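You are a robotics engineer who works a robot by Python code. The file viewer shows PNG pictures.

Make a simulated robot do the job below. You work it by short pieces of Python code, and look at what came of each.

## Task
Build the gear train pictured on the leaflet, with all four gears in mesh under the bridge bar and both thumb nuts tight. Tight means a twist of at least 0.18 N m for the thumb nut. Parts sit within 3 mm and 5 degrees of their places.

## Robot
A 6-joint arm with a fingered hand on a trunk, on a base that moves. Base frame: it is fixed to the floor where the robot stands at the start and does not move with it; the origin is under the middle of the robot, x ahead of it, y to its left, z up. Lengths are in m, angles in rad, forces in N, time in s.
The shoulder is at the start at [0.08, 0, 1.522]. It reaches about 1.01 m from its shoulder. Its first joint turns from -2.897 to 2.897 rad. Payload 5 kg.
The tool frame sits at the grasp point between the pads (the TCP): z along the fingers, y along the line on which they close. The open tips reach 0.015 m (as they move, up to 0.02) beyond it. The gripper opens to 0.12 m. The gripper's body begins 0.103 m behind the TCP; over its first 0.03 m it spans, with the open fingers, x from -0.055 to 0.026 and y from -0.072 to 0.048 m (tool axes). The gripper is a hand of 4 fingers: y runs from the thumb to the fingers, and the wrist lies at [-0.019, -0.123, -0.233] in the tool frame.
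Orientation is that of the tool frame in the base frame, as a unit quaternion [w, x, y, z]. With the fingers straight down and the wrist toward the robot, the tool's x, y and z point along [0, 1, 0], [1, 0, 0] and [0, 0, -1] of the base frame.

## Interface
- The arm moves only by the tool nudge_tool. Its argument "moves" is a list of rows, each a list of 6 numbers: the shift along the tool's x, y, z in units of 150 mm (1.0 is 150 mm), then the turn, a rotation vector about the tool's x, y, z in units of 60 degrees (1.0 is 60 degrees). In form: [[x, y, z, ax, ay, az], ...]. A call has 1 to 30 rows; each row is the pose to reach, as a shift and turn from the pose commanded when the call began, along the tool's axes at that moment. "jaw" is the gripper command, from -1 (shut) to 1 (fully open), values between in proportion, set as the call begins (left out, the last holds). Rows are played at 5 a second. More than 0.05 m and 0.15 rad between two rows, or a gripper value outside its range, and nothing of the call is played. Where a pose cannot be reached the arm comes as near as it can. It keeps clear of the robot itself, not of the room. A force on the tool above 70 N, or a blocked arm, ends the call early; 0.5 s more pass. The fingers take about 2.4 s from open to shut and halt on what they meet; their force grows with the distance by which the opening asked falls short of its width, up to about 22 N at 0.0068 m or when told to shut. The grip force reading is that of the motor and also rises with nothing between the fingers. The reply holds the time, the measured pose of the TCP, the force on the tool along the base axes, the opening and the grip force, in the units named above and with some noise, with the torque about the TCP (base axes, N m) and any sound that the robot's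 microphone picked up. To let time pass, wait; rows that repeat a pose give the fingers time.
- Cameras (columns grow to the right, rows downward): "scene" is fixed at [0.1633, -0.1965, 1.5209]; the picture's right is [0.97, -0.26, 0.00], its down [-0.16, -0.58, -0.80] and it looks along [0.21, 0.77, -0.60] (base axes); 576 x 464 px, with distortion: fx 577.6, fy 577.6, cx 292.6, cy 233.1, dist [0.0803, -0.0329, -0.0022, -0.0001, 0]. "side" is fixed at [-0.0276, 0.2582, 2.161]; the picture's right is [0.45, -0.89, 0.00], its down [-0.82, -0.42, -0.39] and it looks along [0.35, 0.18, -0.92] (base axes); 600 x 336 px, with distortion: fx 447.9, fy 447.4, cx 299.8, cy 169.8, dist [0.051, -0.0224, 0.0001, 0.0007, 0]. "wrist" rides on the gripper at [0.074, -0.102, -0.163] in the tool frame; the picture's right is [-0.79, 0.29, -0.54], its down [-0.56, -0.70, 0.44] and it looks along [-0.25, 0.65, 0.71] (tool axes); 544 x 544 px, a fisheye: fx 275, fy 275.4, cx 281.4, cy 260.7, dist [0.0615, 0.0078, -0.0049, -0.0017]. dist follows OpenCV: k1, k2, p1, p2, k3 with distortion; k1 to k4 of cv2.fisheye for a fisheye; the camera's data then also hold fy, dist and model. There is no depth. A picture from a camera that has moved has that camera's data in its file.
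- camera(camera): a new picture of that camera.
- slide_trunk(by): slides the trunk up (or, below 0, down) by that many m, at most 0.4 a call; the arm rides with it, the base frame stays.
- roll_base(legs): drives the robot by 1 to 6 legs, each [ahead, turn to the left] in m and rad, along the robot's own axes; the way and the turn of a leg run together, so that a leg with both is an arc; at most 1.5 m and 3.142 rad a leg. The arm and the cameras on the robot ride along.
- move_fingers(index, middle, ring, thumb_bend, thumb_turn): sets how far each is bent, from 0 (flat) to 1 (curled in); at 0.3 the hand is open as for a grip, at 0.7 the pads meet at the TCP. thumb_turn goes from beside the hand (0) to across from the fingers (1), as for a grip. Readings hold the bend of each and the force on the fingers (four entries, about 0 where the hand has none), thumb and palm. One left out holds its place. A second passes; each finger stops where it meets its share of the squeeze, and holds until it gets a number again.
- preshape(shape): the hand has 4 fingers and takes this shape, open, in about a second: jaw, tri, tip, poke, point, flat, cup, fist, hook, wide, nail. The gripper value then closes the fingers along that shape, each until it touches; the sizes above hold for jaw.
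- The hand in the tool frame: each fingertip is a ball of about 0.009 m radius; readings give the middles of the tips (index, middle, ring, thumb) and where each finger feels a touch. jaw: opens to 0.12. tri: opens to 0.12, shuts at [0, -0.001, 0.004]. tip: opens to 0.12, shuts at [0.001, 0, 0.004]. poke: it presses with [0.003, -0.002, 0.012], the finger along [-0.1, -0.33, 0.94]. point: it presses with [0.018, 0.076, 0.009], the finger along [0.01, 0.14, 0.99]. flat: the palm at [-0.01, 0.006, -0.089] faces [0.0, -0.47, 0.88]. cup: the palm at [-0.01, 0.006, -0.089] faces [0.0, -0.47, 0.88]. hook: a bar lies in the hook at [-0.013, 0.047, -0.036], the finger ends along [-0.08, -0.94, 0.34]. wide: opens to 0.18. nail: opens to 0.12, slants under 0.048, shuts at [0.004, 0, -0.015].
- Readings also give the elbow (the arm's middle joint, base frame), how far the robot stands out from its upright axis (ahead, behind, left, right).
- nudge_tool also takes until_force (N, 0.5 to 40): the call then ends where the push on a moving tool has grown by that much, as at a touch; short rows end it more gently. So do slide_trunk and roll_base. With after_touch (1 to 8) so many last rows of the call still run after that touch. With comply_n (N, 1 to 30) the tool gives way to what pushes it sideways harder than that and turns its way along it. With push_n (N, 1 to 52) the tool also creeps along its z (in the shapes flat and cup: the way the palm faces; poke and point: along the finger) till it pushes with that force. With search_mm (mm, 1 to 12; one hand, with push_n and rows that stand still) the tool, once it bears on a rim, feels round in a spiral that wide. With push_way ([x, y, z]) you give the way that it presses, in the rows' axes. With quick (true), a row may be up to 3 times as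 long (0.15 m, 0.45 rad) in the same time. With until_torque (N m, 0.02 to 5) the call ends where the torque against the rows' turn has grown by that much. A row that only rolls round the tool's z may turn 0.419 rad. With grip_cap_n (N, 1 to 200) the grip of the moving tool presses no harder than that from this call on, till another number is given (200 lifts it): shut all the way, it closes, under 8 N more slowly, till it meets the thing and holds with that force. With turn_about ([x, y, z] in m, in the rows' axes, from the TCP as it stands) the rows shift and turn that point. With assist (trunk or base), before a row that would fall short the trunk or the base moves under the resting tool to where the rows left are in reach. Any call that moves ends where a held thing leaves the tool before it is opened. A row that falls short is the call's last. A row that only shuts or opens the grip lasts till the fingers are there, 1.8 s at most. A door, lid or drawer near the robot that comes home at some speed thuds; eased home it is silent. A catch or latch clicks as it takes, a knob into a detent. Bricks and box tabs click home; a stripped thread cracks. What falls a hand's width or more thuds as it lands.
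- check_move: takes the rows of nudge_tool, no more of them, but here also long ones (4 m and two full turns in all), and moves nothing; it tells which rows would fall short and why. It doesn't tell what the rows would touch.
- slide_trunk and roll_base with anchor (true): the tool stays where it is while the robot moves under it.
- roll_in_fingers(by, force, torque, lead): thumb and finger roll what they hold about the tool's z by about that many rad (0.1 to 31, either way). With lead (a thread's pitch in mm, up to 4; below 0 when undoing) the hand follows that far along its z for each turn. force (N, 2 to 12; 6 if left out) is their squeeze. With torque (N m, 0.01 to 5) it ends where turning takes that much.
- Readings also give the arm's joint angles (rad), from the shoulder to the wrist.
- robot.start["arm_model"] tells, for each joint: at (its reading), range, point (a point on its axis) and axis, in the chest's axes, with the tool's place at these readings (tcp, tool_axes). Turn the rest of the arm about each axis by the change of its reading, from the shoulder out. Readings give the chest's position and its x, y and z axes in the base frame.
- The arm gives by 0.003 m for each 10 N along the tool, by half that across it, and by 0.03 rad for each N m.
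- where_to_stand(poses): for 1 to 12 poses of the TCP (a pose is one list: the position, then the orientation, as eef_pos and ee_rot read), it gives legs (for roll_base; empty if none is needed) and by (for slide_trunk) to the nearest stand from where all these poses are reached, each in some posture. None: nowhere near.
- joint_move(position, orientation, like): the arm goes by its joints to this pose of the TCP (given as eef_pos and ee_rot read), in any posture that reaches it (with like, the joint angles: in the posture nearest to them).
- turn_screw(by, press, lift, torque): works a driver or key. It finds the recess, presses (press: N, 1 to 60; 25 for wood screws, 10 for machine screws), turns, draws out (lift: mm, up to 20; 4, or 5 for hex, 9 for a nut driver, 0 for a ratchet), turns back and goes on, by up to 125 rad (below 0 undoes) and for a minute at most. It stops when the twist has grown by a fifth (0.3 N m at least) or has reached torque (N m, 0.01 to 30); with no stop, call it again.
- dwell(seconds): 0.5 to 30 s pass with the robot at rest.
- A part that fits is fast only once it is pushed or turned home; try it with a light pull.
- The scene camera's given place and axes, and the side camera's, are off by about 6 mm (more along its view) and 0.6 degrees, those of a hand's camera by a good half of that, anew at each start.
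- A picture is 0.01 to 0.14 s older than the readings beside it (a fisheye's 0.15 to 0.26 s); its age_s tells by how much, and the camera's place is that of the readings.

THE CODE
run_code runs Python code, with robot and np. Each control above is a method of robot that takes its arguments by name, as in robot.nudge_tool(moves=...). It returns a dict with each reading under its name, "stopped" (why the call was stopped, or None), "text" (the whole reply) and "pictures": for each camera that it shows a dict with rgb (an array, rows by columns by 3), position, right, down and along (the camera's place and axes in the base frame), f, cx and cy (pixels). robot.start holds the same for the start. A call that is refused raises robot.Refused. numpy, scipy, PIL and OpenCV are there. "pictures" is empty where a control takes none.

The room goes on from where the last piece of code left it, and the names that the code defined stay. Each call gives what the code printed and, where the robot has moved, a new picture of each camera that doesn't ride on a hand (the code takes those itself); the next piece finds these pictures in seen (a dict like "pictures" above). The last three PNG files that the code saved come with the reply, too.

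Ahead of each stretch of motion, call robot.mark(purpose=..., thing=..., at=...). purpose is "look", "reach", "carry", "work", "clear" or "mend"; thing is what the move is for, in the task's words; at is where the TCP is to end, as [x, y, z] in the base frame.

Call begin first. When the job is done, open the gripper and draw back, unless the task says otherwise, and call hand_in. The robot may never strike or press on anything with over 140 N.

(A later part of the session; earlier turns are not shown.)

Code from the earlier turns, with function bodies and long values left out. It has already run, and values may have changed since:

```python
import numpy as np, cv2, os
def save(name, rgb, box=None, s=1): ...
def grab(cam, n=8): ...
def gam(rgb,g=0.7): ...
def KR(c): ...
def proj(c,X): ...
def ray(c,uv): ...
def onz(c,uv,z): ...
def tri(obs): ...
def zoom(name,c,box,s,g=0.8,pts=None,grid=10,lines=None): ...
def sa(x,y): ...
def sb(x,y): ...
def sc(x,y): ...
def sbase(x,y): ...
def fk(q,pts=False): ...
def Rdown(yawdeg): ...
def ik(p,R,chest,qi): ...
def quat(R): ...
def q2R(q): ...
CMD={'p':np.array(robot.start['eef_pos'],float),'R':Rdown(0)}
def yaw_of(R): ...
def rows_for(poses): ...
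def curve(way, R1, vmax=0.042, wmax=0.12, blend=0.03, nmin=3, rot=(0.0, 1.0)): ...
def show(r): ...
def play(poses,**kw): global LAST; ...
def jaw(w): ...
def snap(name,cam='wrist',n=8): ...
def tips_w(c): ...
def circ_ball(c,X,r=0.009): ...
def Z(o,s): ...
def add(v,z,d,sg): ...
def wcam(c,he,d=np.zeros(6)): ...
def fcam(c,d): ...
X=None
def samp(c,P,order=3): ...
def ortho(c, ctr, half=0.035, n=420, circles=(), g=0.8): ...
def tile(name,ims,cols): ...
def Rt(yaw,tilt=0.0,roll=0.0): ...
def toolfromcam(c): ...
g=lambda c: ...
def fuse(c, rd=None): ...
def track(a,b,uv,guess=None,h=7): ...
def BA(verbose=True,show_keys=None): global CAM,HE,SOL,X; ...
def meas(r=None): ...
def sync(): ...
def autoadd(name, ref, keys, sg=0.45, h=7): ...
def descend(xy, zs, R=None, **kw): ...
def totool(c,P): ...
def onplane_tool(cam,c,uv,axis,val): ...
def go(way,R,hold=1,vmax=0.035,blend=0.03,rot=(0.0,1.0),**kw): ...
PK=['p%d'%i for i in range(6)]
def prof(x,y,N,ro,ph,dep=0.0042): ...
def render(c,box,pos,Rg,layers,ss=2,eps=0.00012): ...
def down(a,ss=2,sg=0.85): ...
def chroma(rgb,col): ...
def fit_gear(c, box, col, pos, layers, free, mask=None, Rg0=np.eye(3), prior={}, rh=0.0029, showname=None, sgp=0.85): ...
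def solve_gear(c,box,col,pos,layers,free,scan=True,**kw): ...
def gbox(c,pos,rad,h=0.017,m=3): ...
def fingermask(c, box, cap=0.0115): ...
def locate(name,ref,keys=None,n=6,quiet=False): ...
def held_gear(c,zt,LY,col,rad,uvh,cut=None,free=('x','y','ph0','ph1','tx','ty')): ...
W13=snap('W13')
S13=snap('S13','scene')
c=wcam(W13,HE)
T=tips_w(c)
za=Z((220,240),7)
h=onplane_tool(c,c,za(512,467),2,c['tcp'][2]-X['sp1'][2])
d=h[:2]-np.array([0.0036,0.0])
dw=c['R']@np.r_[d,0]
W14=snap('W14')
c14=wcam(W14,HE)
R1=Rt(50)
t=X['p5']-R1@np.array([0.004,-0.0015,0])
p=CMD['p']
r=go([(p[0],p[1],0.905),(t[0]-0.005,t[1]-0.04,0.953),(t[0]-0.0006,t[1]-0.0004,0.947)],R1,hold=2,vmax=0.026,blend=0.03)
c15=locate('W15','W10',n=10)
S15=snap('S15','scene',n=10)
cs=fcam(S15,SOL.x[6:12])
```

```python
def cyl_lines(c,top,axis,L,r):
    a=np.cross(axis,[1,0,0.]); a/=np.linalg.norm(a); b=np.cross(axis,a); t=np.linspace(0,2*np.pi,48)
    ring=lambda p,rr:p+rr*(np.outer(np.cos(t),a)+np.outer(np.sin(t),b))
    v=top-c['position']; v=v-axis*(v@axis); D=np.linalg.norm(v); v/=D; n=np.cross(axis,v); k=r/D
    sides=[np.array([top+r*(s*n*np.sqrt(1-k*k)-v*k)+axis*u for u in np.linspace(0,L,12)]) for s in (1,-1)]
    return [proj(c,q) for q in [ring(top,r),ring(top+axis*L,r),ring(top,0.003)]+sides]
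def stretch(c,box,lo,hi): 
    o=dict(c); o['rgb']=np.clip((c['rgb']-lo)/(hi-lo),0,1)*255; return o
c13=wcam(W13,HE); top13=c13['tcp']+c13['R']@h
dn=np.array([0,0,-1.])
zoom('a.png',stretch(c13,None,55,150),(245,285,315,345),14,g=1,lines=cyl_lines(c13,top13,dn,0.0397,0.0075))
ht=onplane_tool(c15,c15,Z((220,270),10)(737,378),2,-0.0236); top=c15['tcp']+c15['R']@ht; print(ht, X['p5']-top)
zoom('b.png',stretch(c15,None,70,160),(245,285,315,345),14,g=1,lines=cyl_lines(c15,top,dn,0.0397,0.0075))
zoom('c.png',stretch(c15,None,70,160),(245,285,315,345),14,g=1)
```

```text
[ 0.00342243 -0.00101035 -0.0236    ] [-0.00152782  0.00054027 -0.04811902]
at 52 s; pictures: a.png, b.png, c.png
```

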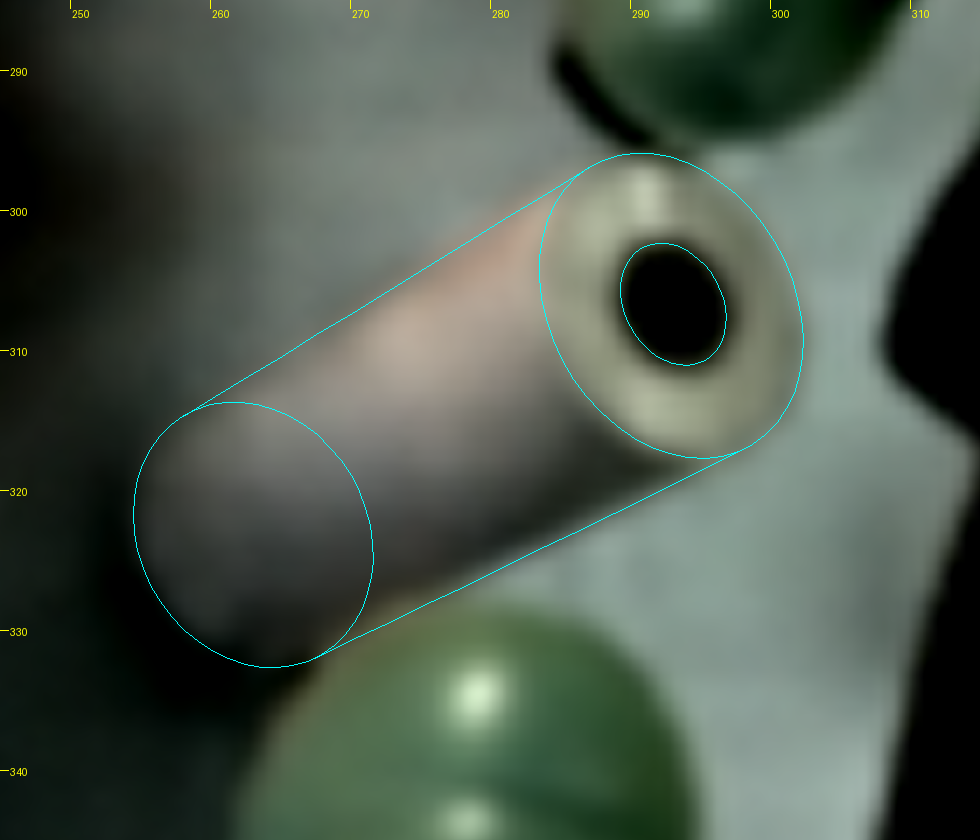

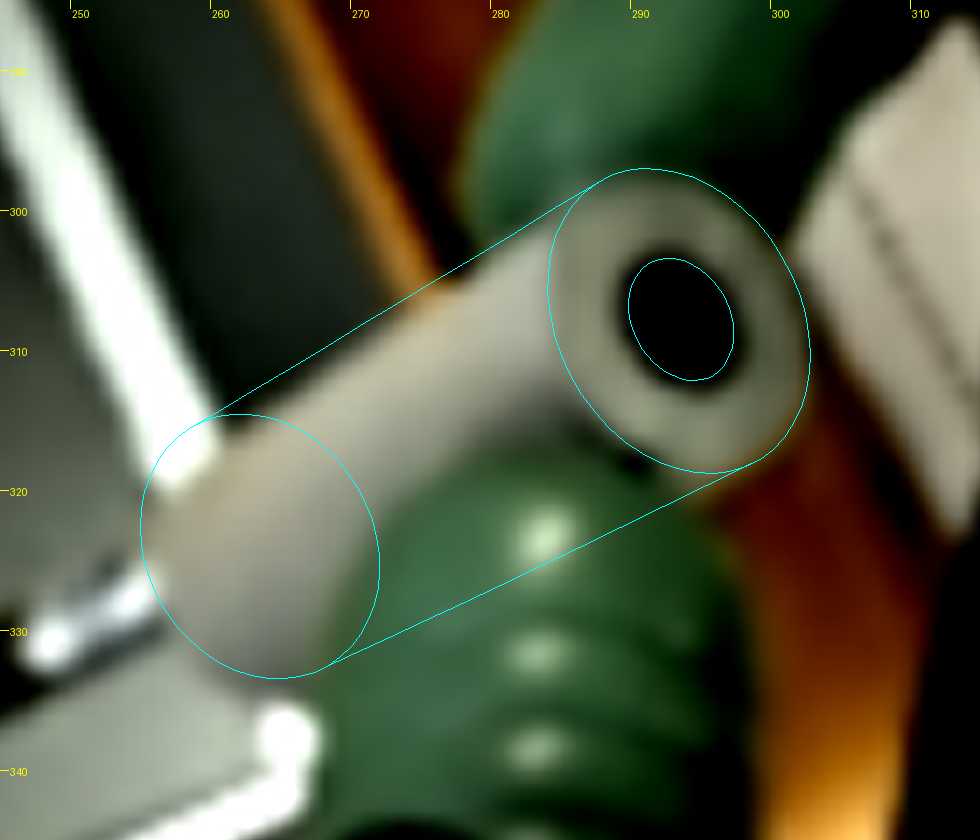

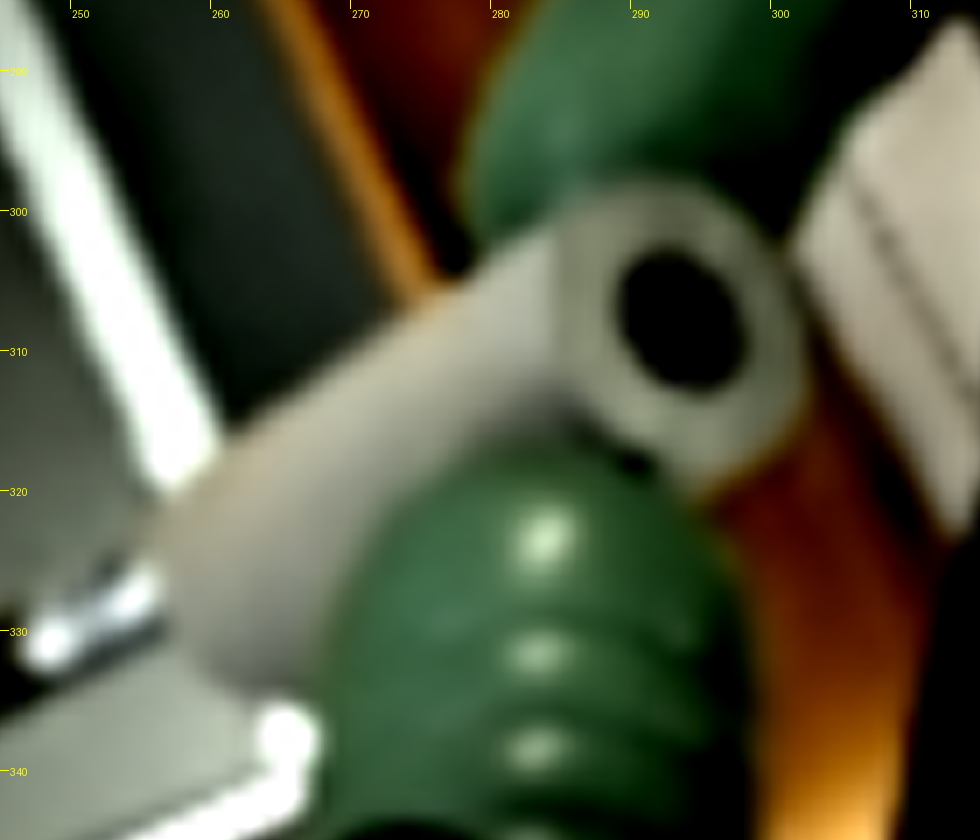

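```python
xy=CMD['p'][:2]+[-0.0008,0.0019]
r=descend(xy,(0.944,0.941,0.939,0.9375,0.9363,0.935,0.9338,0.9325,0.931,0.929,0.927),until_force=2.5); print(r['fingertips'])
c16=locate('W16','W10',n=8)
ht=onplane_tool(c16,c16,Z((245,285),14)(686,321),2,-0.0251); top=c16['tcp']+c16['R']@ht; print(ht, X['p5']-top)
zoom('b.png',stretch(c16,None,40,170),(225,285,315,355),12,g=1,lines=cyl_lines(c16,top,dn,0.0397,0.0075),pts=proj(c16,np.array([X['p5'],X['b5']])))
```

```text
t 54.6 stop: None | pos [0.5238, 0.5122, 0.9266] cmd [0.5222 0.5125 0.927 ] yaw 50.01 z [-7.0e-04 -1.9e-03 -1.0e+00] F [0.1, 0.3, 0.7] T [0.02, 0.01, -0.01] w 0.008 gf 7.7 ff [6.1, 0.0, 0.1, 0.0, 6.3, 0.1]
   >> touch: [[0.0064, 0.0054, -0.015], -, -, [0.0034, -0.0096, -0.0171]]
[[0.0052, 0.0105, -0.0153], [-0.0115, -0.0028, -0.0686], [-0.033, -0.0048, -0.078], [0.0034, -0.0166, -0.0172]]
W16 reading [0.5238, 0.5122, 0.9266] seen [0.5231 0.5124 0.9278] d [-0.3 -0.2  1.4  0.2 -0.2 -0.3] res 0.08 18
[ 0.00393995 -0.00203423 -0.0251    ] [ 0.00083011 -0.00100373 -0.03132063]
at 55 s; pictures: scene, side, b.png
```

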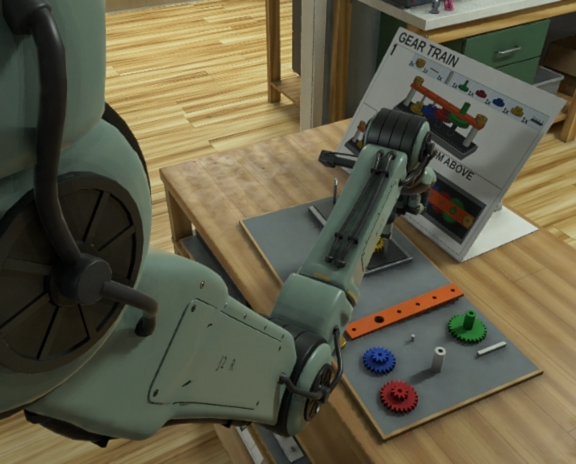

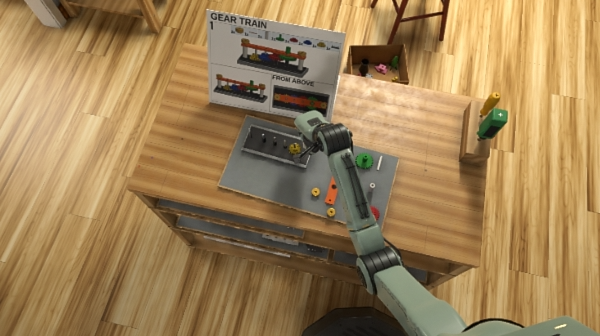

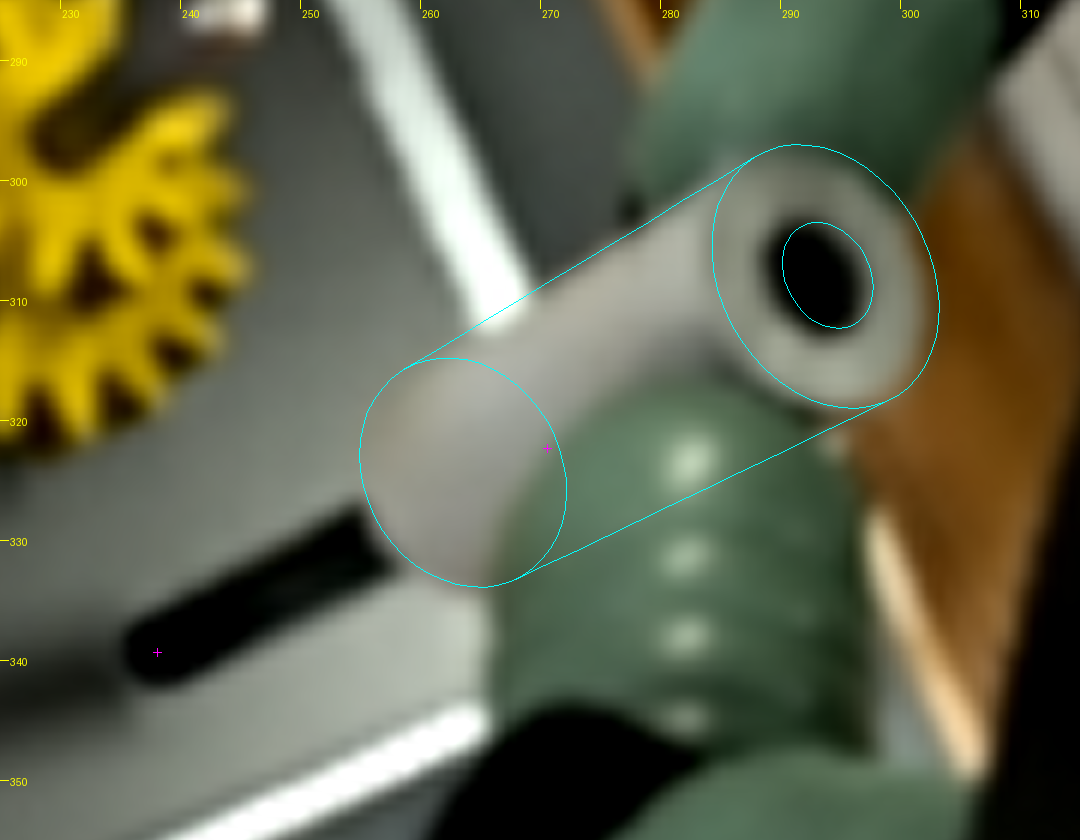

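```python
xy=CMD['p'][:2]+[0.0002,-0.0006]
r=descend(xy,list(np.arange(0.923,0.886,-0.0045))+[0.884,0.882,0.8805,0.8795,0.8785,0.8775,0.8765,0.8755],until_force=3.5,comply_n=1.5); print(r['fingertips'])
c16=locate('W16','W10',n=6)
ht=onplane_tool(c16,c16,Z((245,285),14)(686,321),2,-0.0251); top=c16['tcp']+c16['R']@ht; print(ht, X['p5']-top)
zoom('b.png',c16,(210,250,340,370),8,g=0.8,pts=proj(c16,np.array([X['p5'],X['b5']])))
```

```text
t 58.2 stop: stopped in row 16: the force on the tool changed by as much as was asked; the commanded pose now lies on the row's line, as far along as the tool got | pos [0.5242, 0.5125, 0.8801] cmd [0.5224 0.5119 0.8755] yaw 50.01 z [ 0.  0. -1.] F [-0.2, -0.8, 1.3] T [0.03, -0.03, -0.04] w 0.0083 gf 8.7 ff [6.4, 0.1, 0.0, 0.1, 6.8, 0.0]
   >> touch: [[0.0054, 0.0032, -0.0149], -, -, [0.0033, -0.0098, -0.0173]]
   >> stopped in row 16: the force on the tool changed by as much as was asked; the commanded pose now lies on the row's line, as far along as the tool got
[[0.0052, 0.0105, -0.0153], [-0.0115, -0.0028, -0.0686], [-0.033, -0.0048, -0.078], [0.0034, -0.0166, -0.0172]]
W16 reading [0.5242, 0.5125, 0.8801] seen [0.5231 0.5118 0.8797] d [-0.4 -0.7 -0.3 -0.2  0.1 -1.1] res 0.08 18
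[ 0.00393995 -0.00203423 -0.0251    ] [ 0.00082133 -0.00039469  0.01679832]
at 58 s; pictures: scene, side, b.png
```

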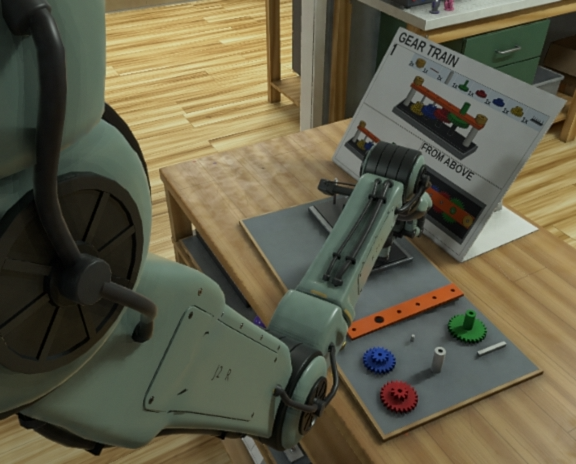

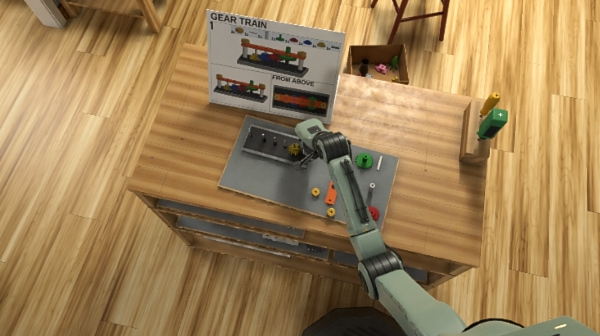

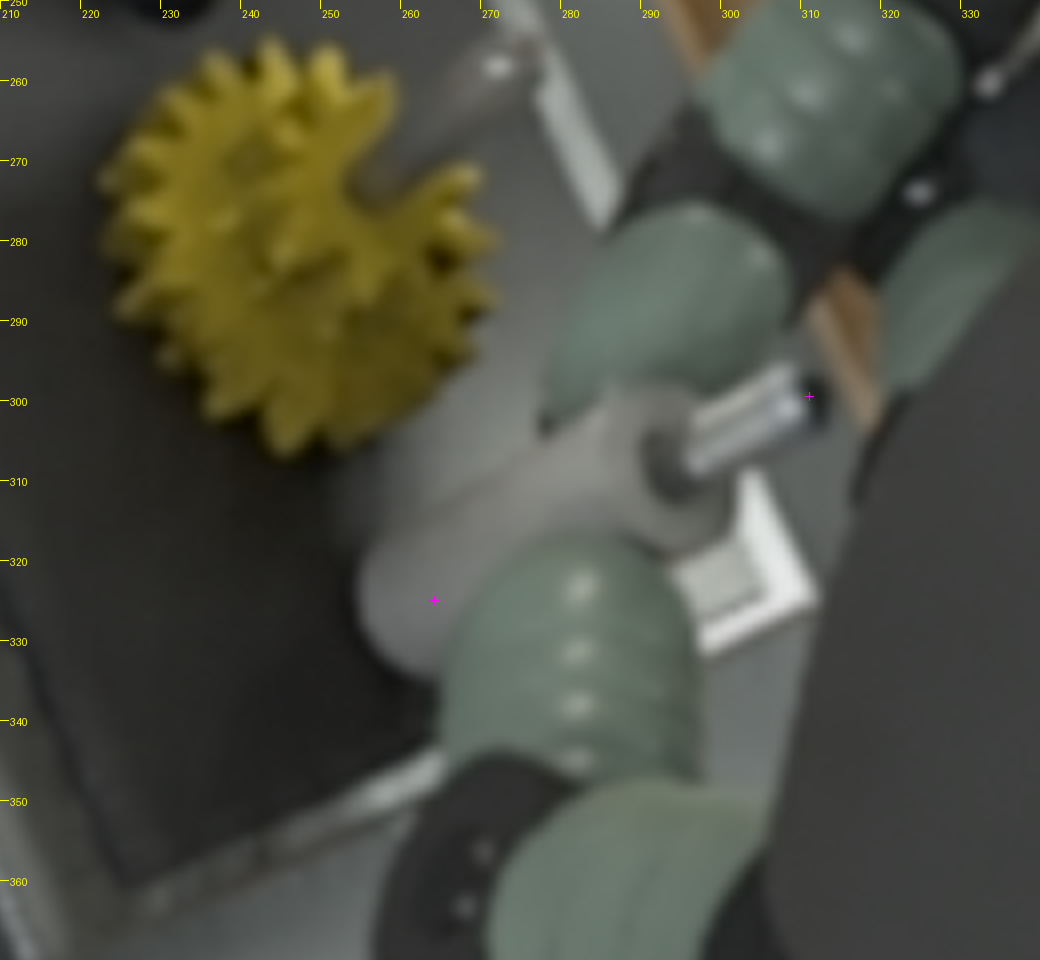

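```python
robot.mark(purpose='clear',thing='spacer',at=[0.522,0.512,0.94])
r=play([(CMD['p'],CMD['R']),(CMD['p']+[0,0,0.0005],CMD['R'])],jaw=jaw(0.028)); print(r['fingertips'])
R1=Rt(50); t=X['sp2']-R1@np.array([0.004,-0.0018,0])
robot.mark(purpose='reach',thing='spacer',at=[round(t[0],4),round(t[1],4),0.866])
p=CMD['p']
r=go([(p[0],p[1],0.945),(t[0],t[1],0.925),(t[0]-0.0008,t[1],0.866)],R1,hold=2,blend=0.03); print(r['fingertips'],t)
W17=snap('W17'); fuse(W17)
c=wcam(W17,HE); T=tips_w(c)
zoom('a.png',c,(220,240,360,390),7,g=0.7,pts=proj(c,X['sp2']),lines=[circ_ball(c,T[i]) for i in (0,3)])
zoom('w.png',c,(0,0,544,544),2,grid=50,pts=proj(c,np.array(list(X.values()))))
```

```text
t 59.9 stop: None | pos [0.5242, 0.5126, 0.8801] cmd [0.5224 0.5119 0.8806] yaw 50.01 z [ 0.  0. -1.] F [0.5, 0.0, 0.4] T [0.01, 0.0, -0.05] w 0.0281 gf 0.1 ff [0.0, 0.1, 0.0, 0.0, 0.0, 0.0]
[[0.0046, 0.0228, -0.0158], [-0.0107, -0.0045, -0.0561], [-0.0335, -0.0081, -0.0649], [0.0027, -0.0245, -0.0162]]
t 63.2 stop: None | pos [0.5068, 0.2768, 0.8657] cmd [0.5067 0.2759 0.866 ] yaw 50.01 z [ 0.  0. -1.] F [0.0, 0.0, 0.1] T [0.01, -0.03, 0.03] w 0.0281 gf 0.0 ff [0.0, 0.0, 0.0, 0.1, 0.0, 0.0]
   >> mean force: [-0.09, 0.04, -0.12]
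[[0.0046, 0.0228, -0.0158], [-0.0107, -0.0045, -0.0561], [-0.0335, -0.0081, -0.0649], [0.0027, -0.0245, -0.0162]] [0.50750218 0.27585566 0.88891193]
at 63 s; pictures: scene, side, a.png, w.png
```

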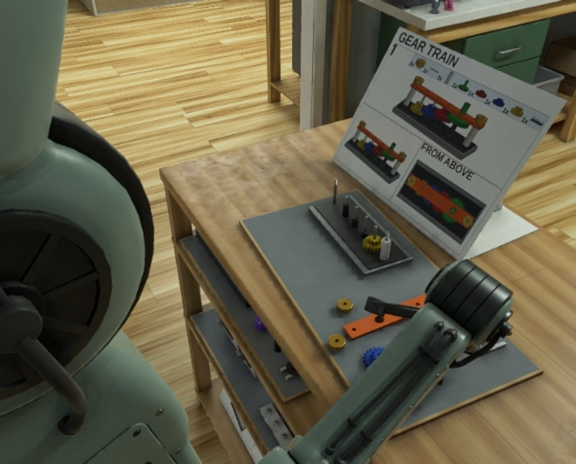

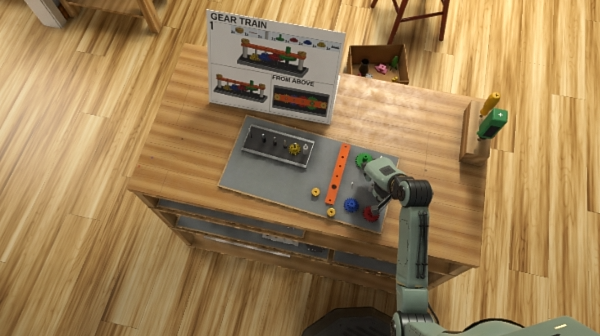

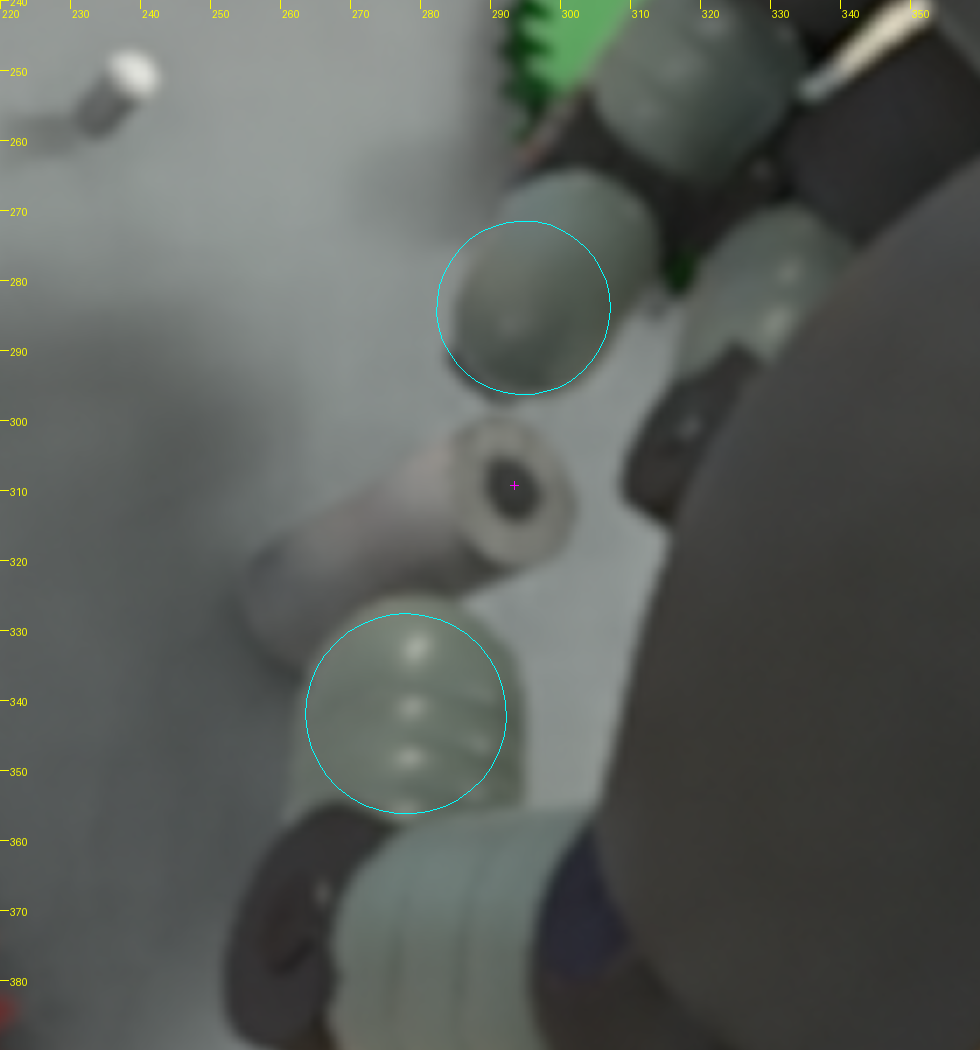

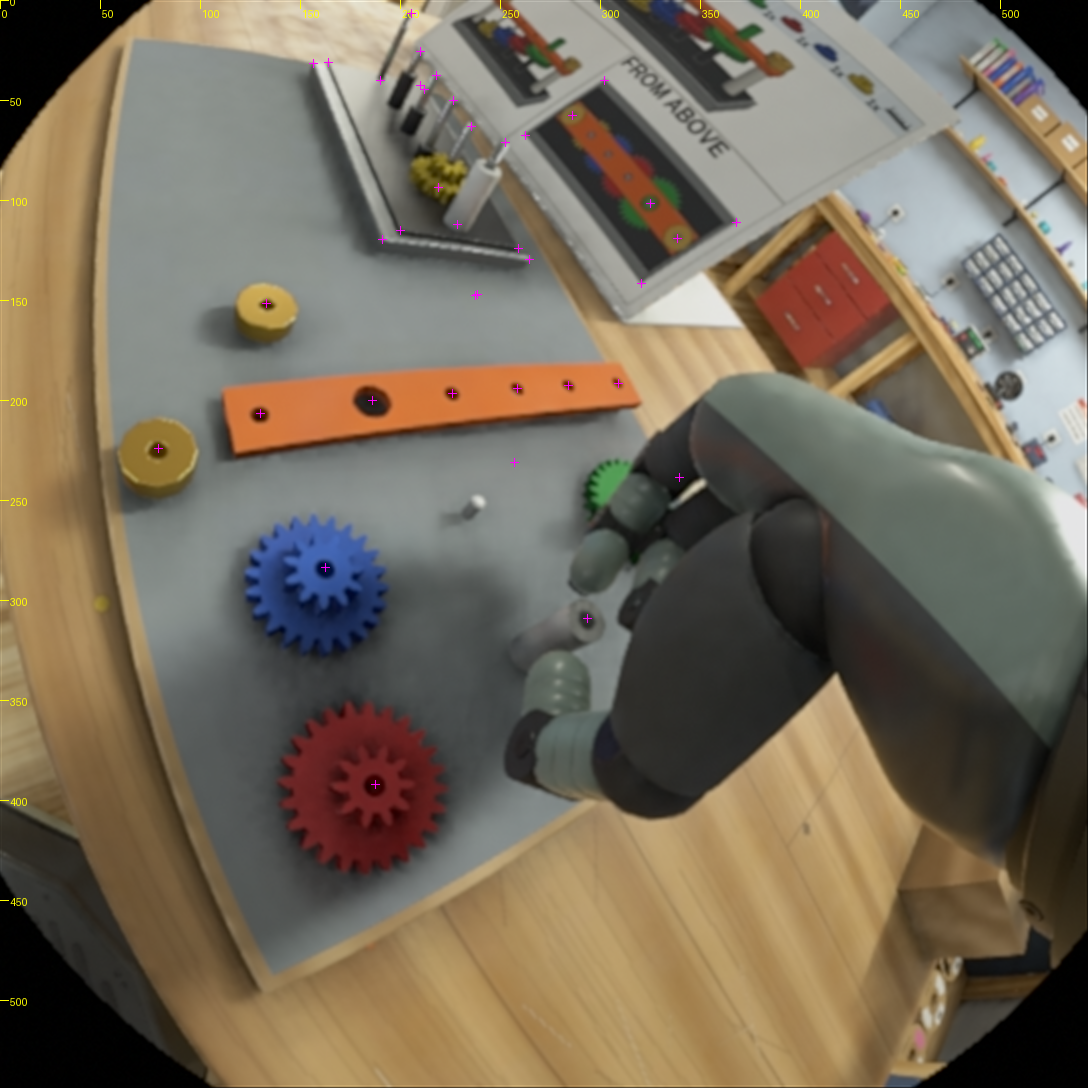

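```python
h=onplane_tool(c,c,za(512,489),2,c['tcp'][2]-X['sp2'][2]); print('spacer in tool',h)
r=play([(CMD['p'],CMD['R'])]*4,jaw=-1,grip_cap_n=8); print(r['fingertips'])
R1=Rt(50); t=X['p0']-R1@np.array([0.004,-0.0025,0])
robot.mark(purpose='carry',thing='spacer',at=[round(t[0],4),round(t[1],4),0.880])
p=CMD['p']
way=[(p[0],p[1],0.915),(p[0]-0.005,0.45,0.962),(t[0]-0.001,t[1]-0.02,0.958),(t[0]-0.001,t[1],0.946)]
poses=curve(way,R1,vmax=0.033,blend=0.03); print(robot.check_move(moves=rows_for(poses+[(np.r_[t[:2],0.879],R1)]))['text'])
if r['finger forces'][0]>0.4 and r['finger forces'][4]>0.4:
    r=go(way,R1,hold=2,vmax=0.033,blend=0.03); print(r['fingertips'],t,r['chest position'],r['joint angles'])
W18=snap('W18',n=10); fuse(W18); c=wcam(W18,HE)
zoom('a.png',c,(220,270,330,380),10,g=0.8,pts=proj(c,np.array([X[k] for k in PK+['b0']])))
zoom('w.png',c,(0,0,544,544),2,grid=50,pts=proj(c,np.array(list(X.values()))))
```

```text
spacer in tool [ 0.00310285 -0.00229114 -0.0231159 ]
t 65.5 stop: None | pos [0.5069, 0.277, 0.8657] cmd [0.5067 0.2759 0.866 ] yaw 50.01 z [ 0.  0. -1.] F [0.8, 0.2, -0.2] T [0.01, -0.04, 0.0] w 0.0076 gf 8.2 ff [7.5, 0.0, 0.1, 0.0, 6.9, 0.0]
   >> mean force: [-0.05, -0.03, 0.0]
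   >> touch: [[0.0064, 0.0046, -0.0157], -, -, [0.0017, -0.0087, -0.0166]]
[[0.0057, 0.0109, -0.0136], [-0.0103, -0.0037, -0.068], [-0.0326, -0.006, -0.0761], [0.0028, -0.0165, -0.0174]]
every row is in reach
fingertips at the last pose, as now bent (base frame): [[0.496, 0.706, 0.892], [0.5, 0.684, 0.946], [0.515, 0.668, 0.954], [0.481, 0.683, 0.895]]
t 69.7 stop: None | pos [0.4944, 0.6956, 0.945] cmd [0.492  0.6936 0.946 ] yaw 50.01 z [-7.0e-04 -1.9e-03 -1.0e+00] F [-0.5, 0.8, 0.4] T [0.02, -0.01, -0.01] w 0.0072 gf 8.2 ff [7.0, 0.1, 0.0, 0.0, 7.0, 0.0]
   >> mean force: [-0.15, 0.41, 0.05]
   >> touch: [[0.0058, 0.0051, -0.015], -, -, [0.0025, -0.0087, -0.016]]
[[0.0057, 0.0109, -0.0136], [-0.0101, -0.0032, -0.0699], [-0.0329, -0.005, -0.0785], [0.0028, -0.0165, -0.0174]] [0.49296981 0.69362321 0.92139516] [-0.0006, -0.0006, 1.3914] [-1.035, 0.897, 0.0, 0.817, -0.112, -1.08, 0.183]
at 70 s; pictures: scene, side, a.png, w.png
```

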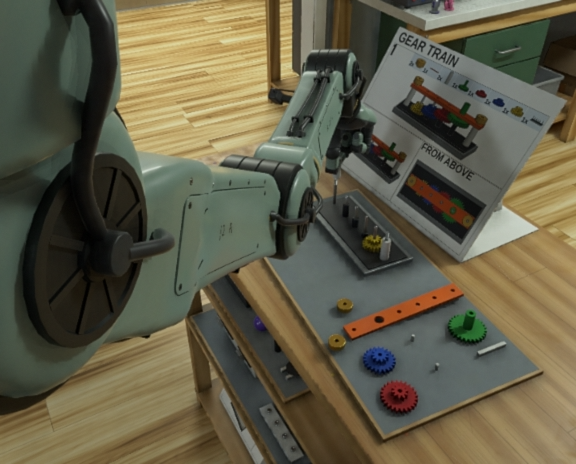

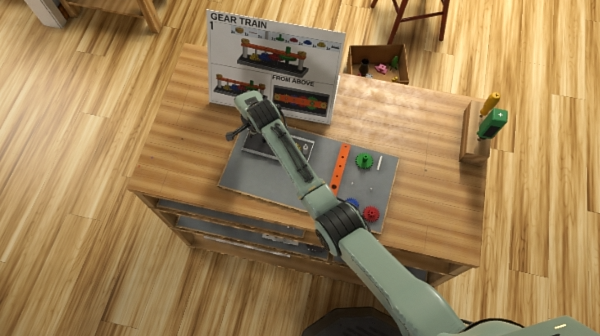

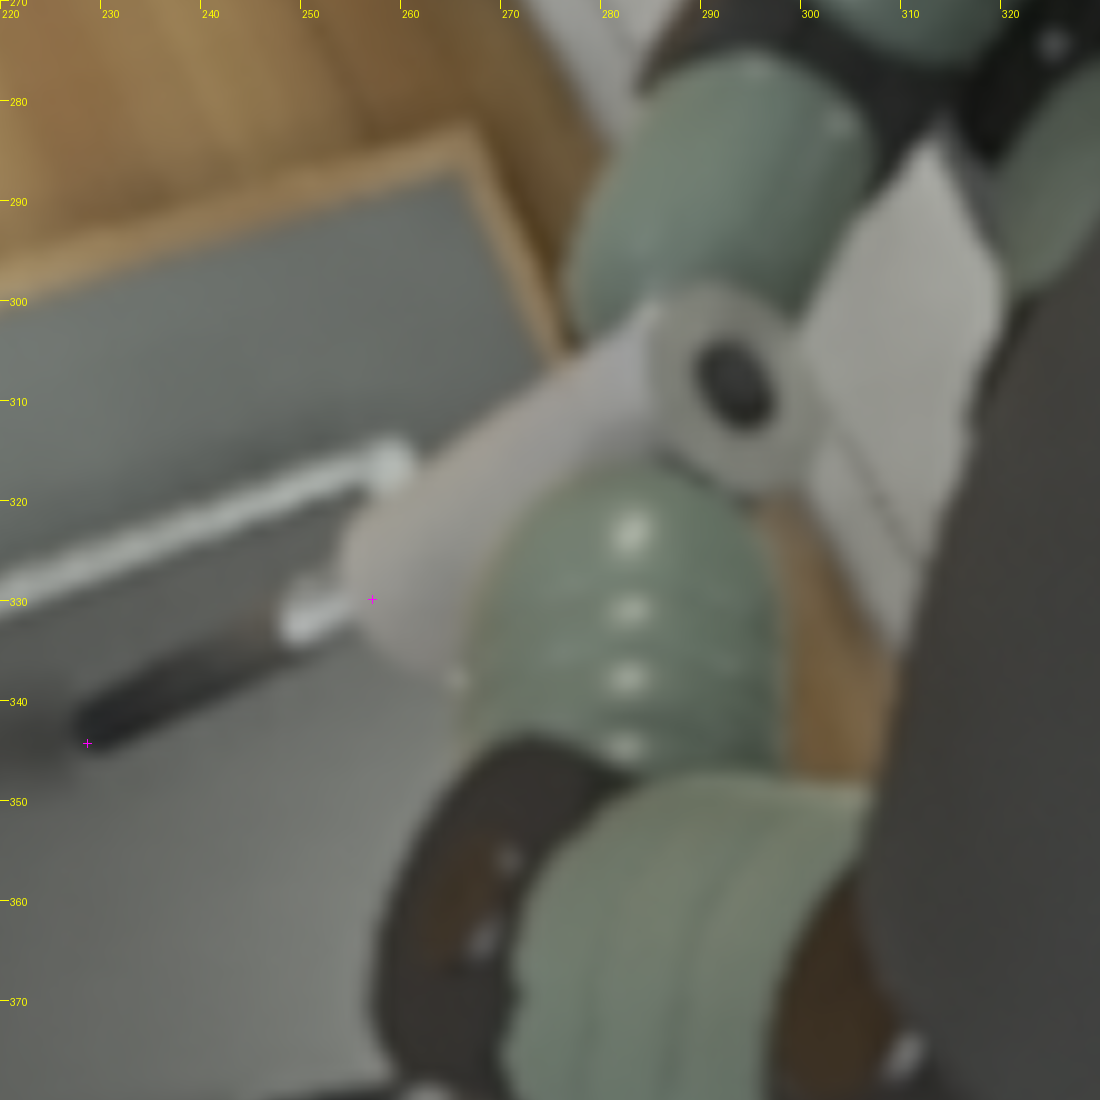

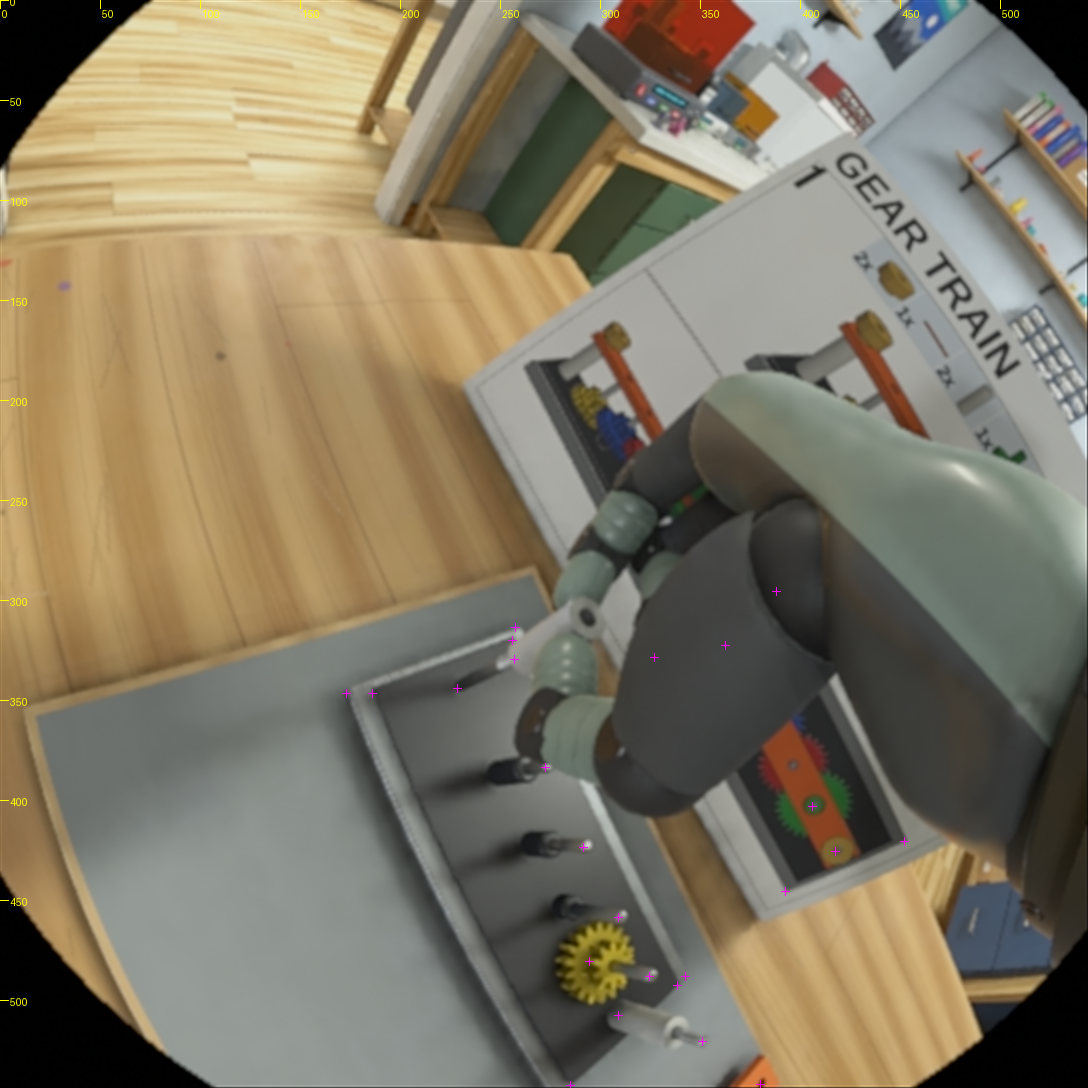

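```python
zoom('a.png',c,(165,300,375,544),5,g=0.8)
ht=onplane_tool(c,c,Z((220,270),10)(736,385),2,-0.0238); top=c['tcp']+c['R']@ht; print(ht, X['p0']-top)
zoom('b.png',stretch(c,None,50,170),(225,285,315,355),12,g=1,lines=cyl_lines(c,top,dn,0.0397,0.0075))
S18=snap('S18','scene',n=10); cs=fcam(S18,SOL.x[6:12])
zoom('c.png',cs,(315,150,365,215),16,pts=proj(cs,np.array([X['p0'],X['b0']])),lines=cyl_lines(cs,top,dn,0.0397,0.0075))
```

```text
[ 0.00343468 -0.00166598 -0.0238    ] [-0.00190905 -0.00185782 -0.04756127]
at 70 s; pictures: a.png, b.png, c.png
```

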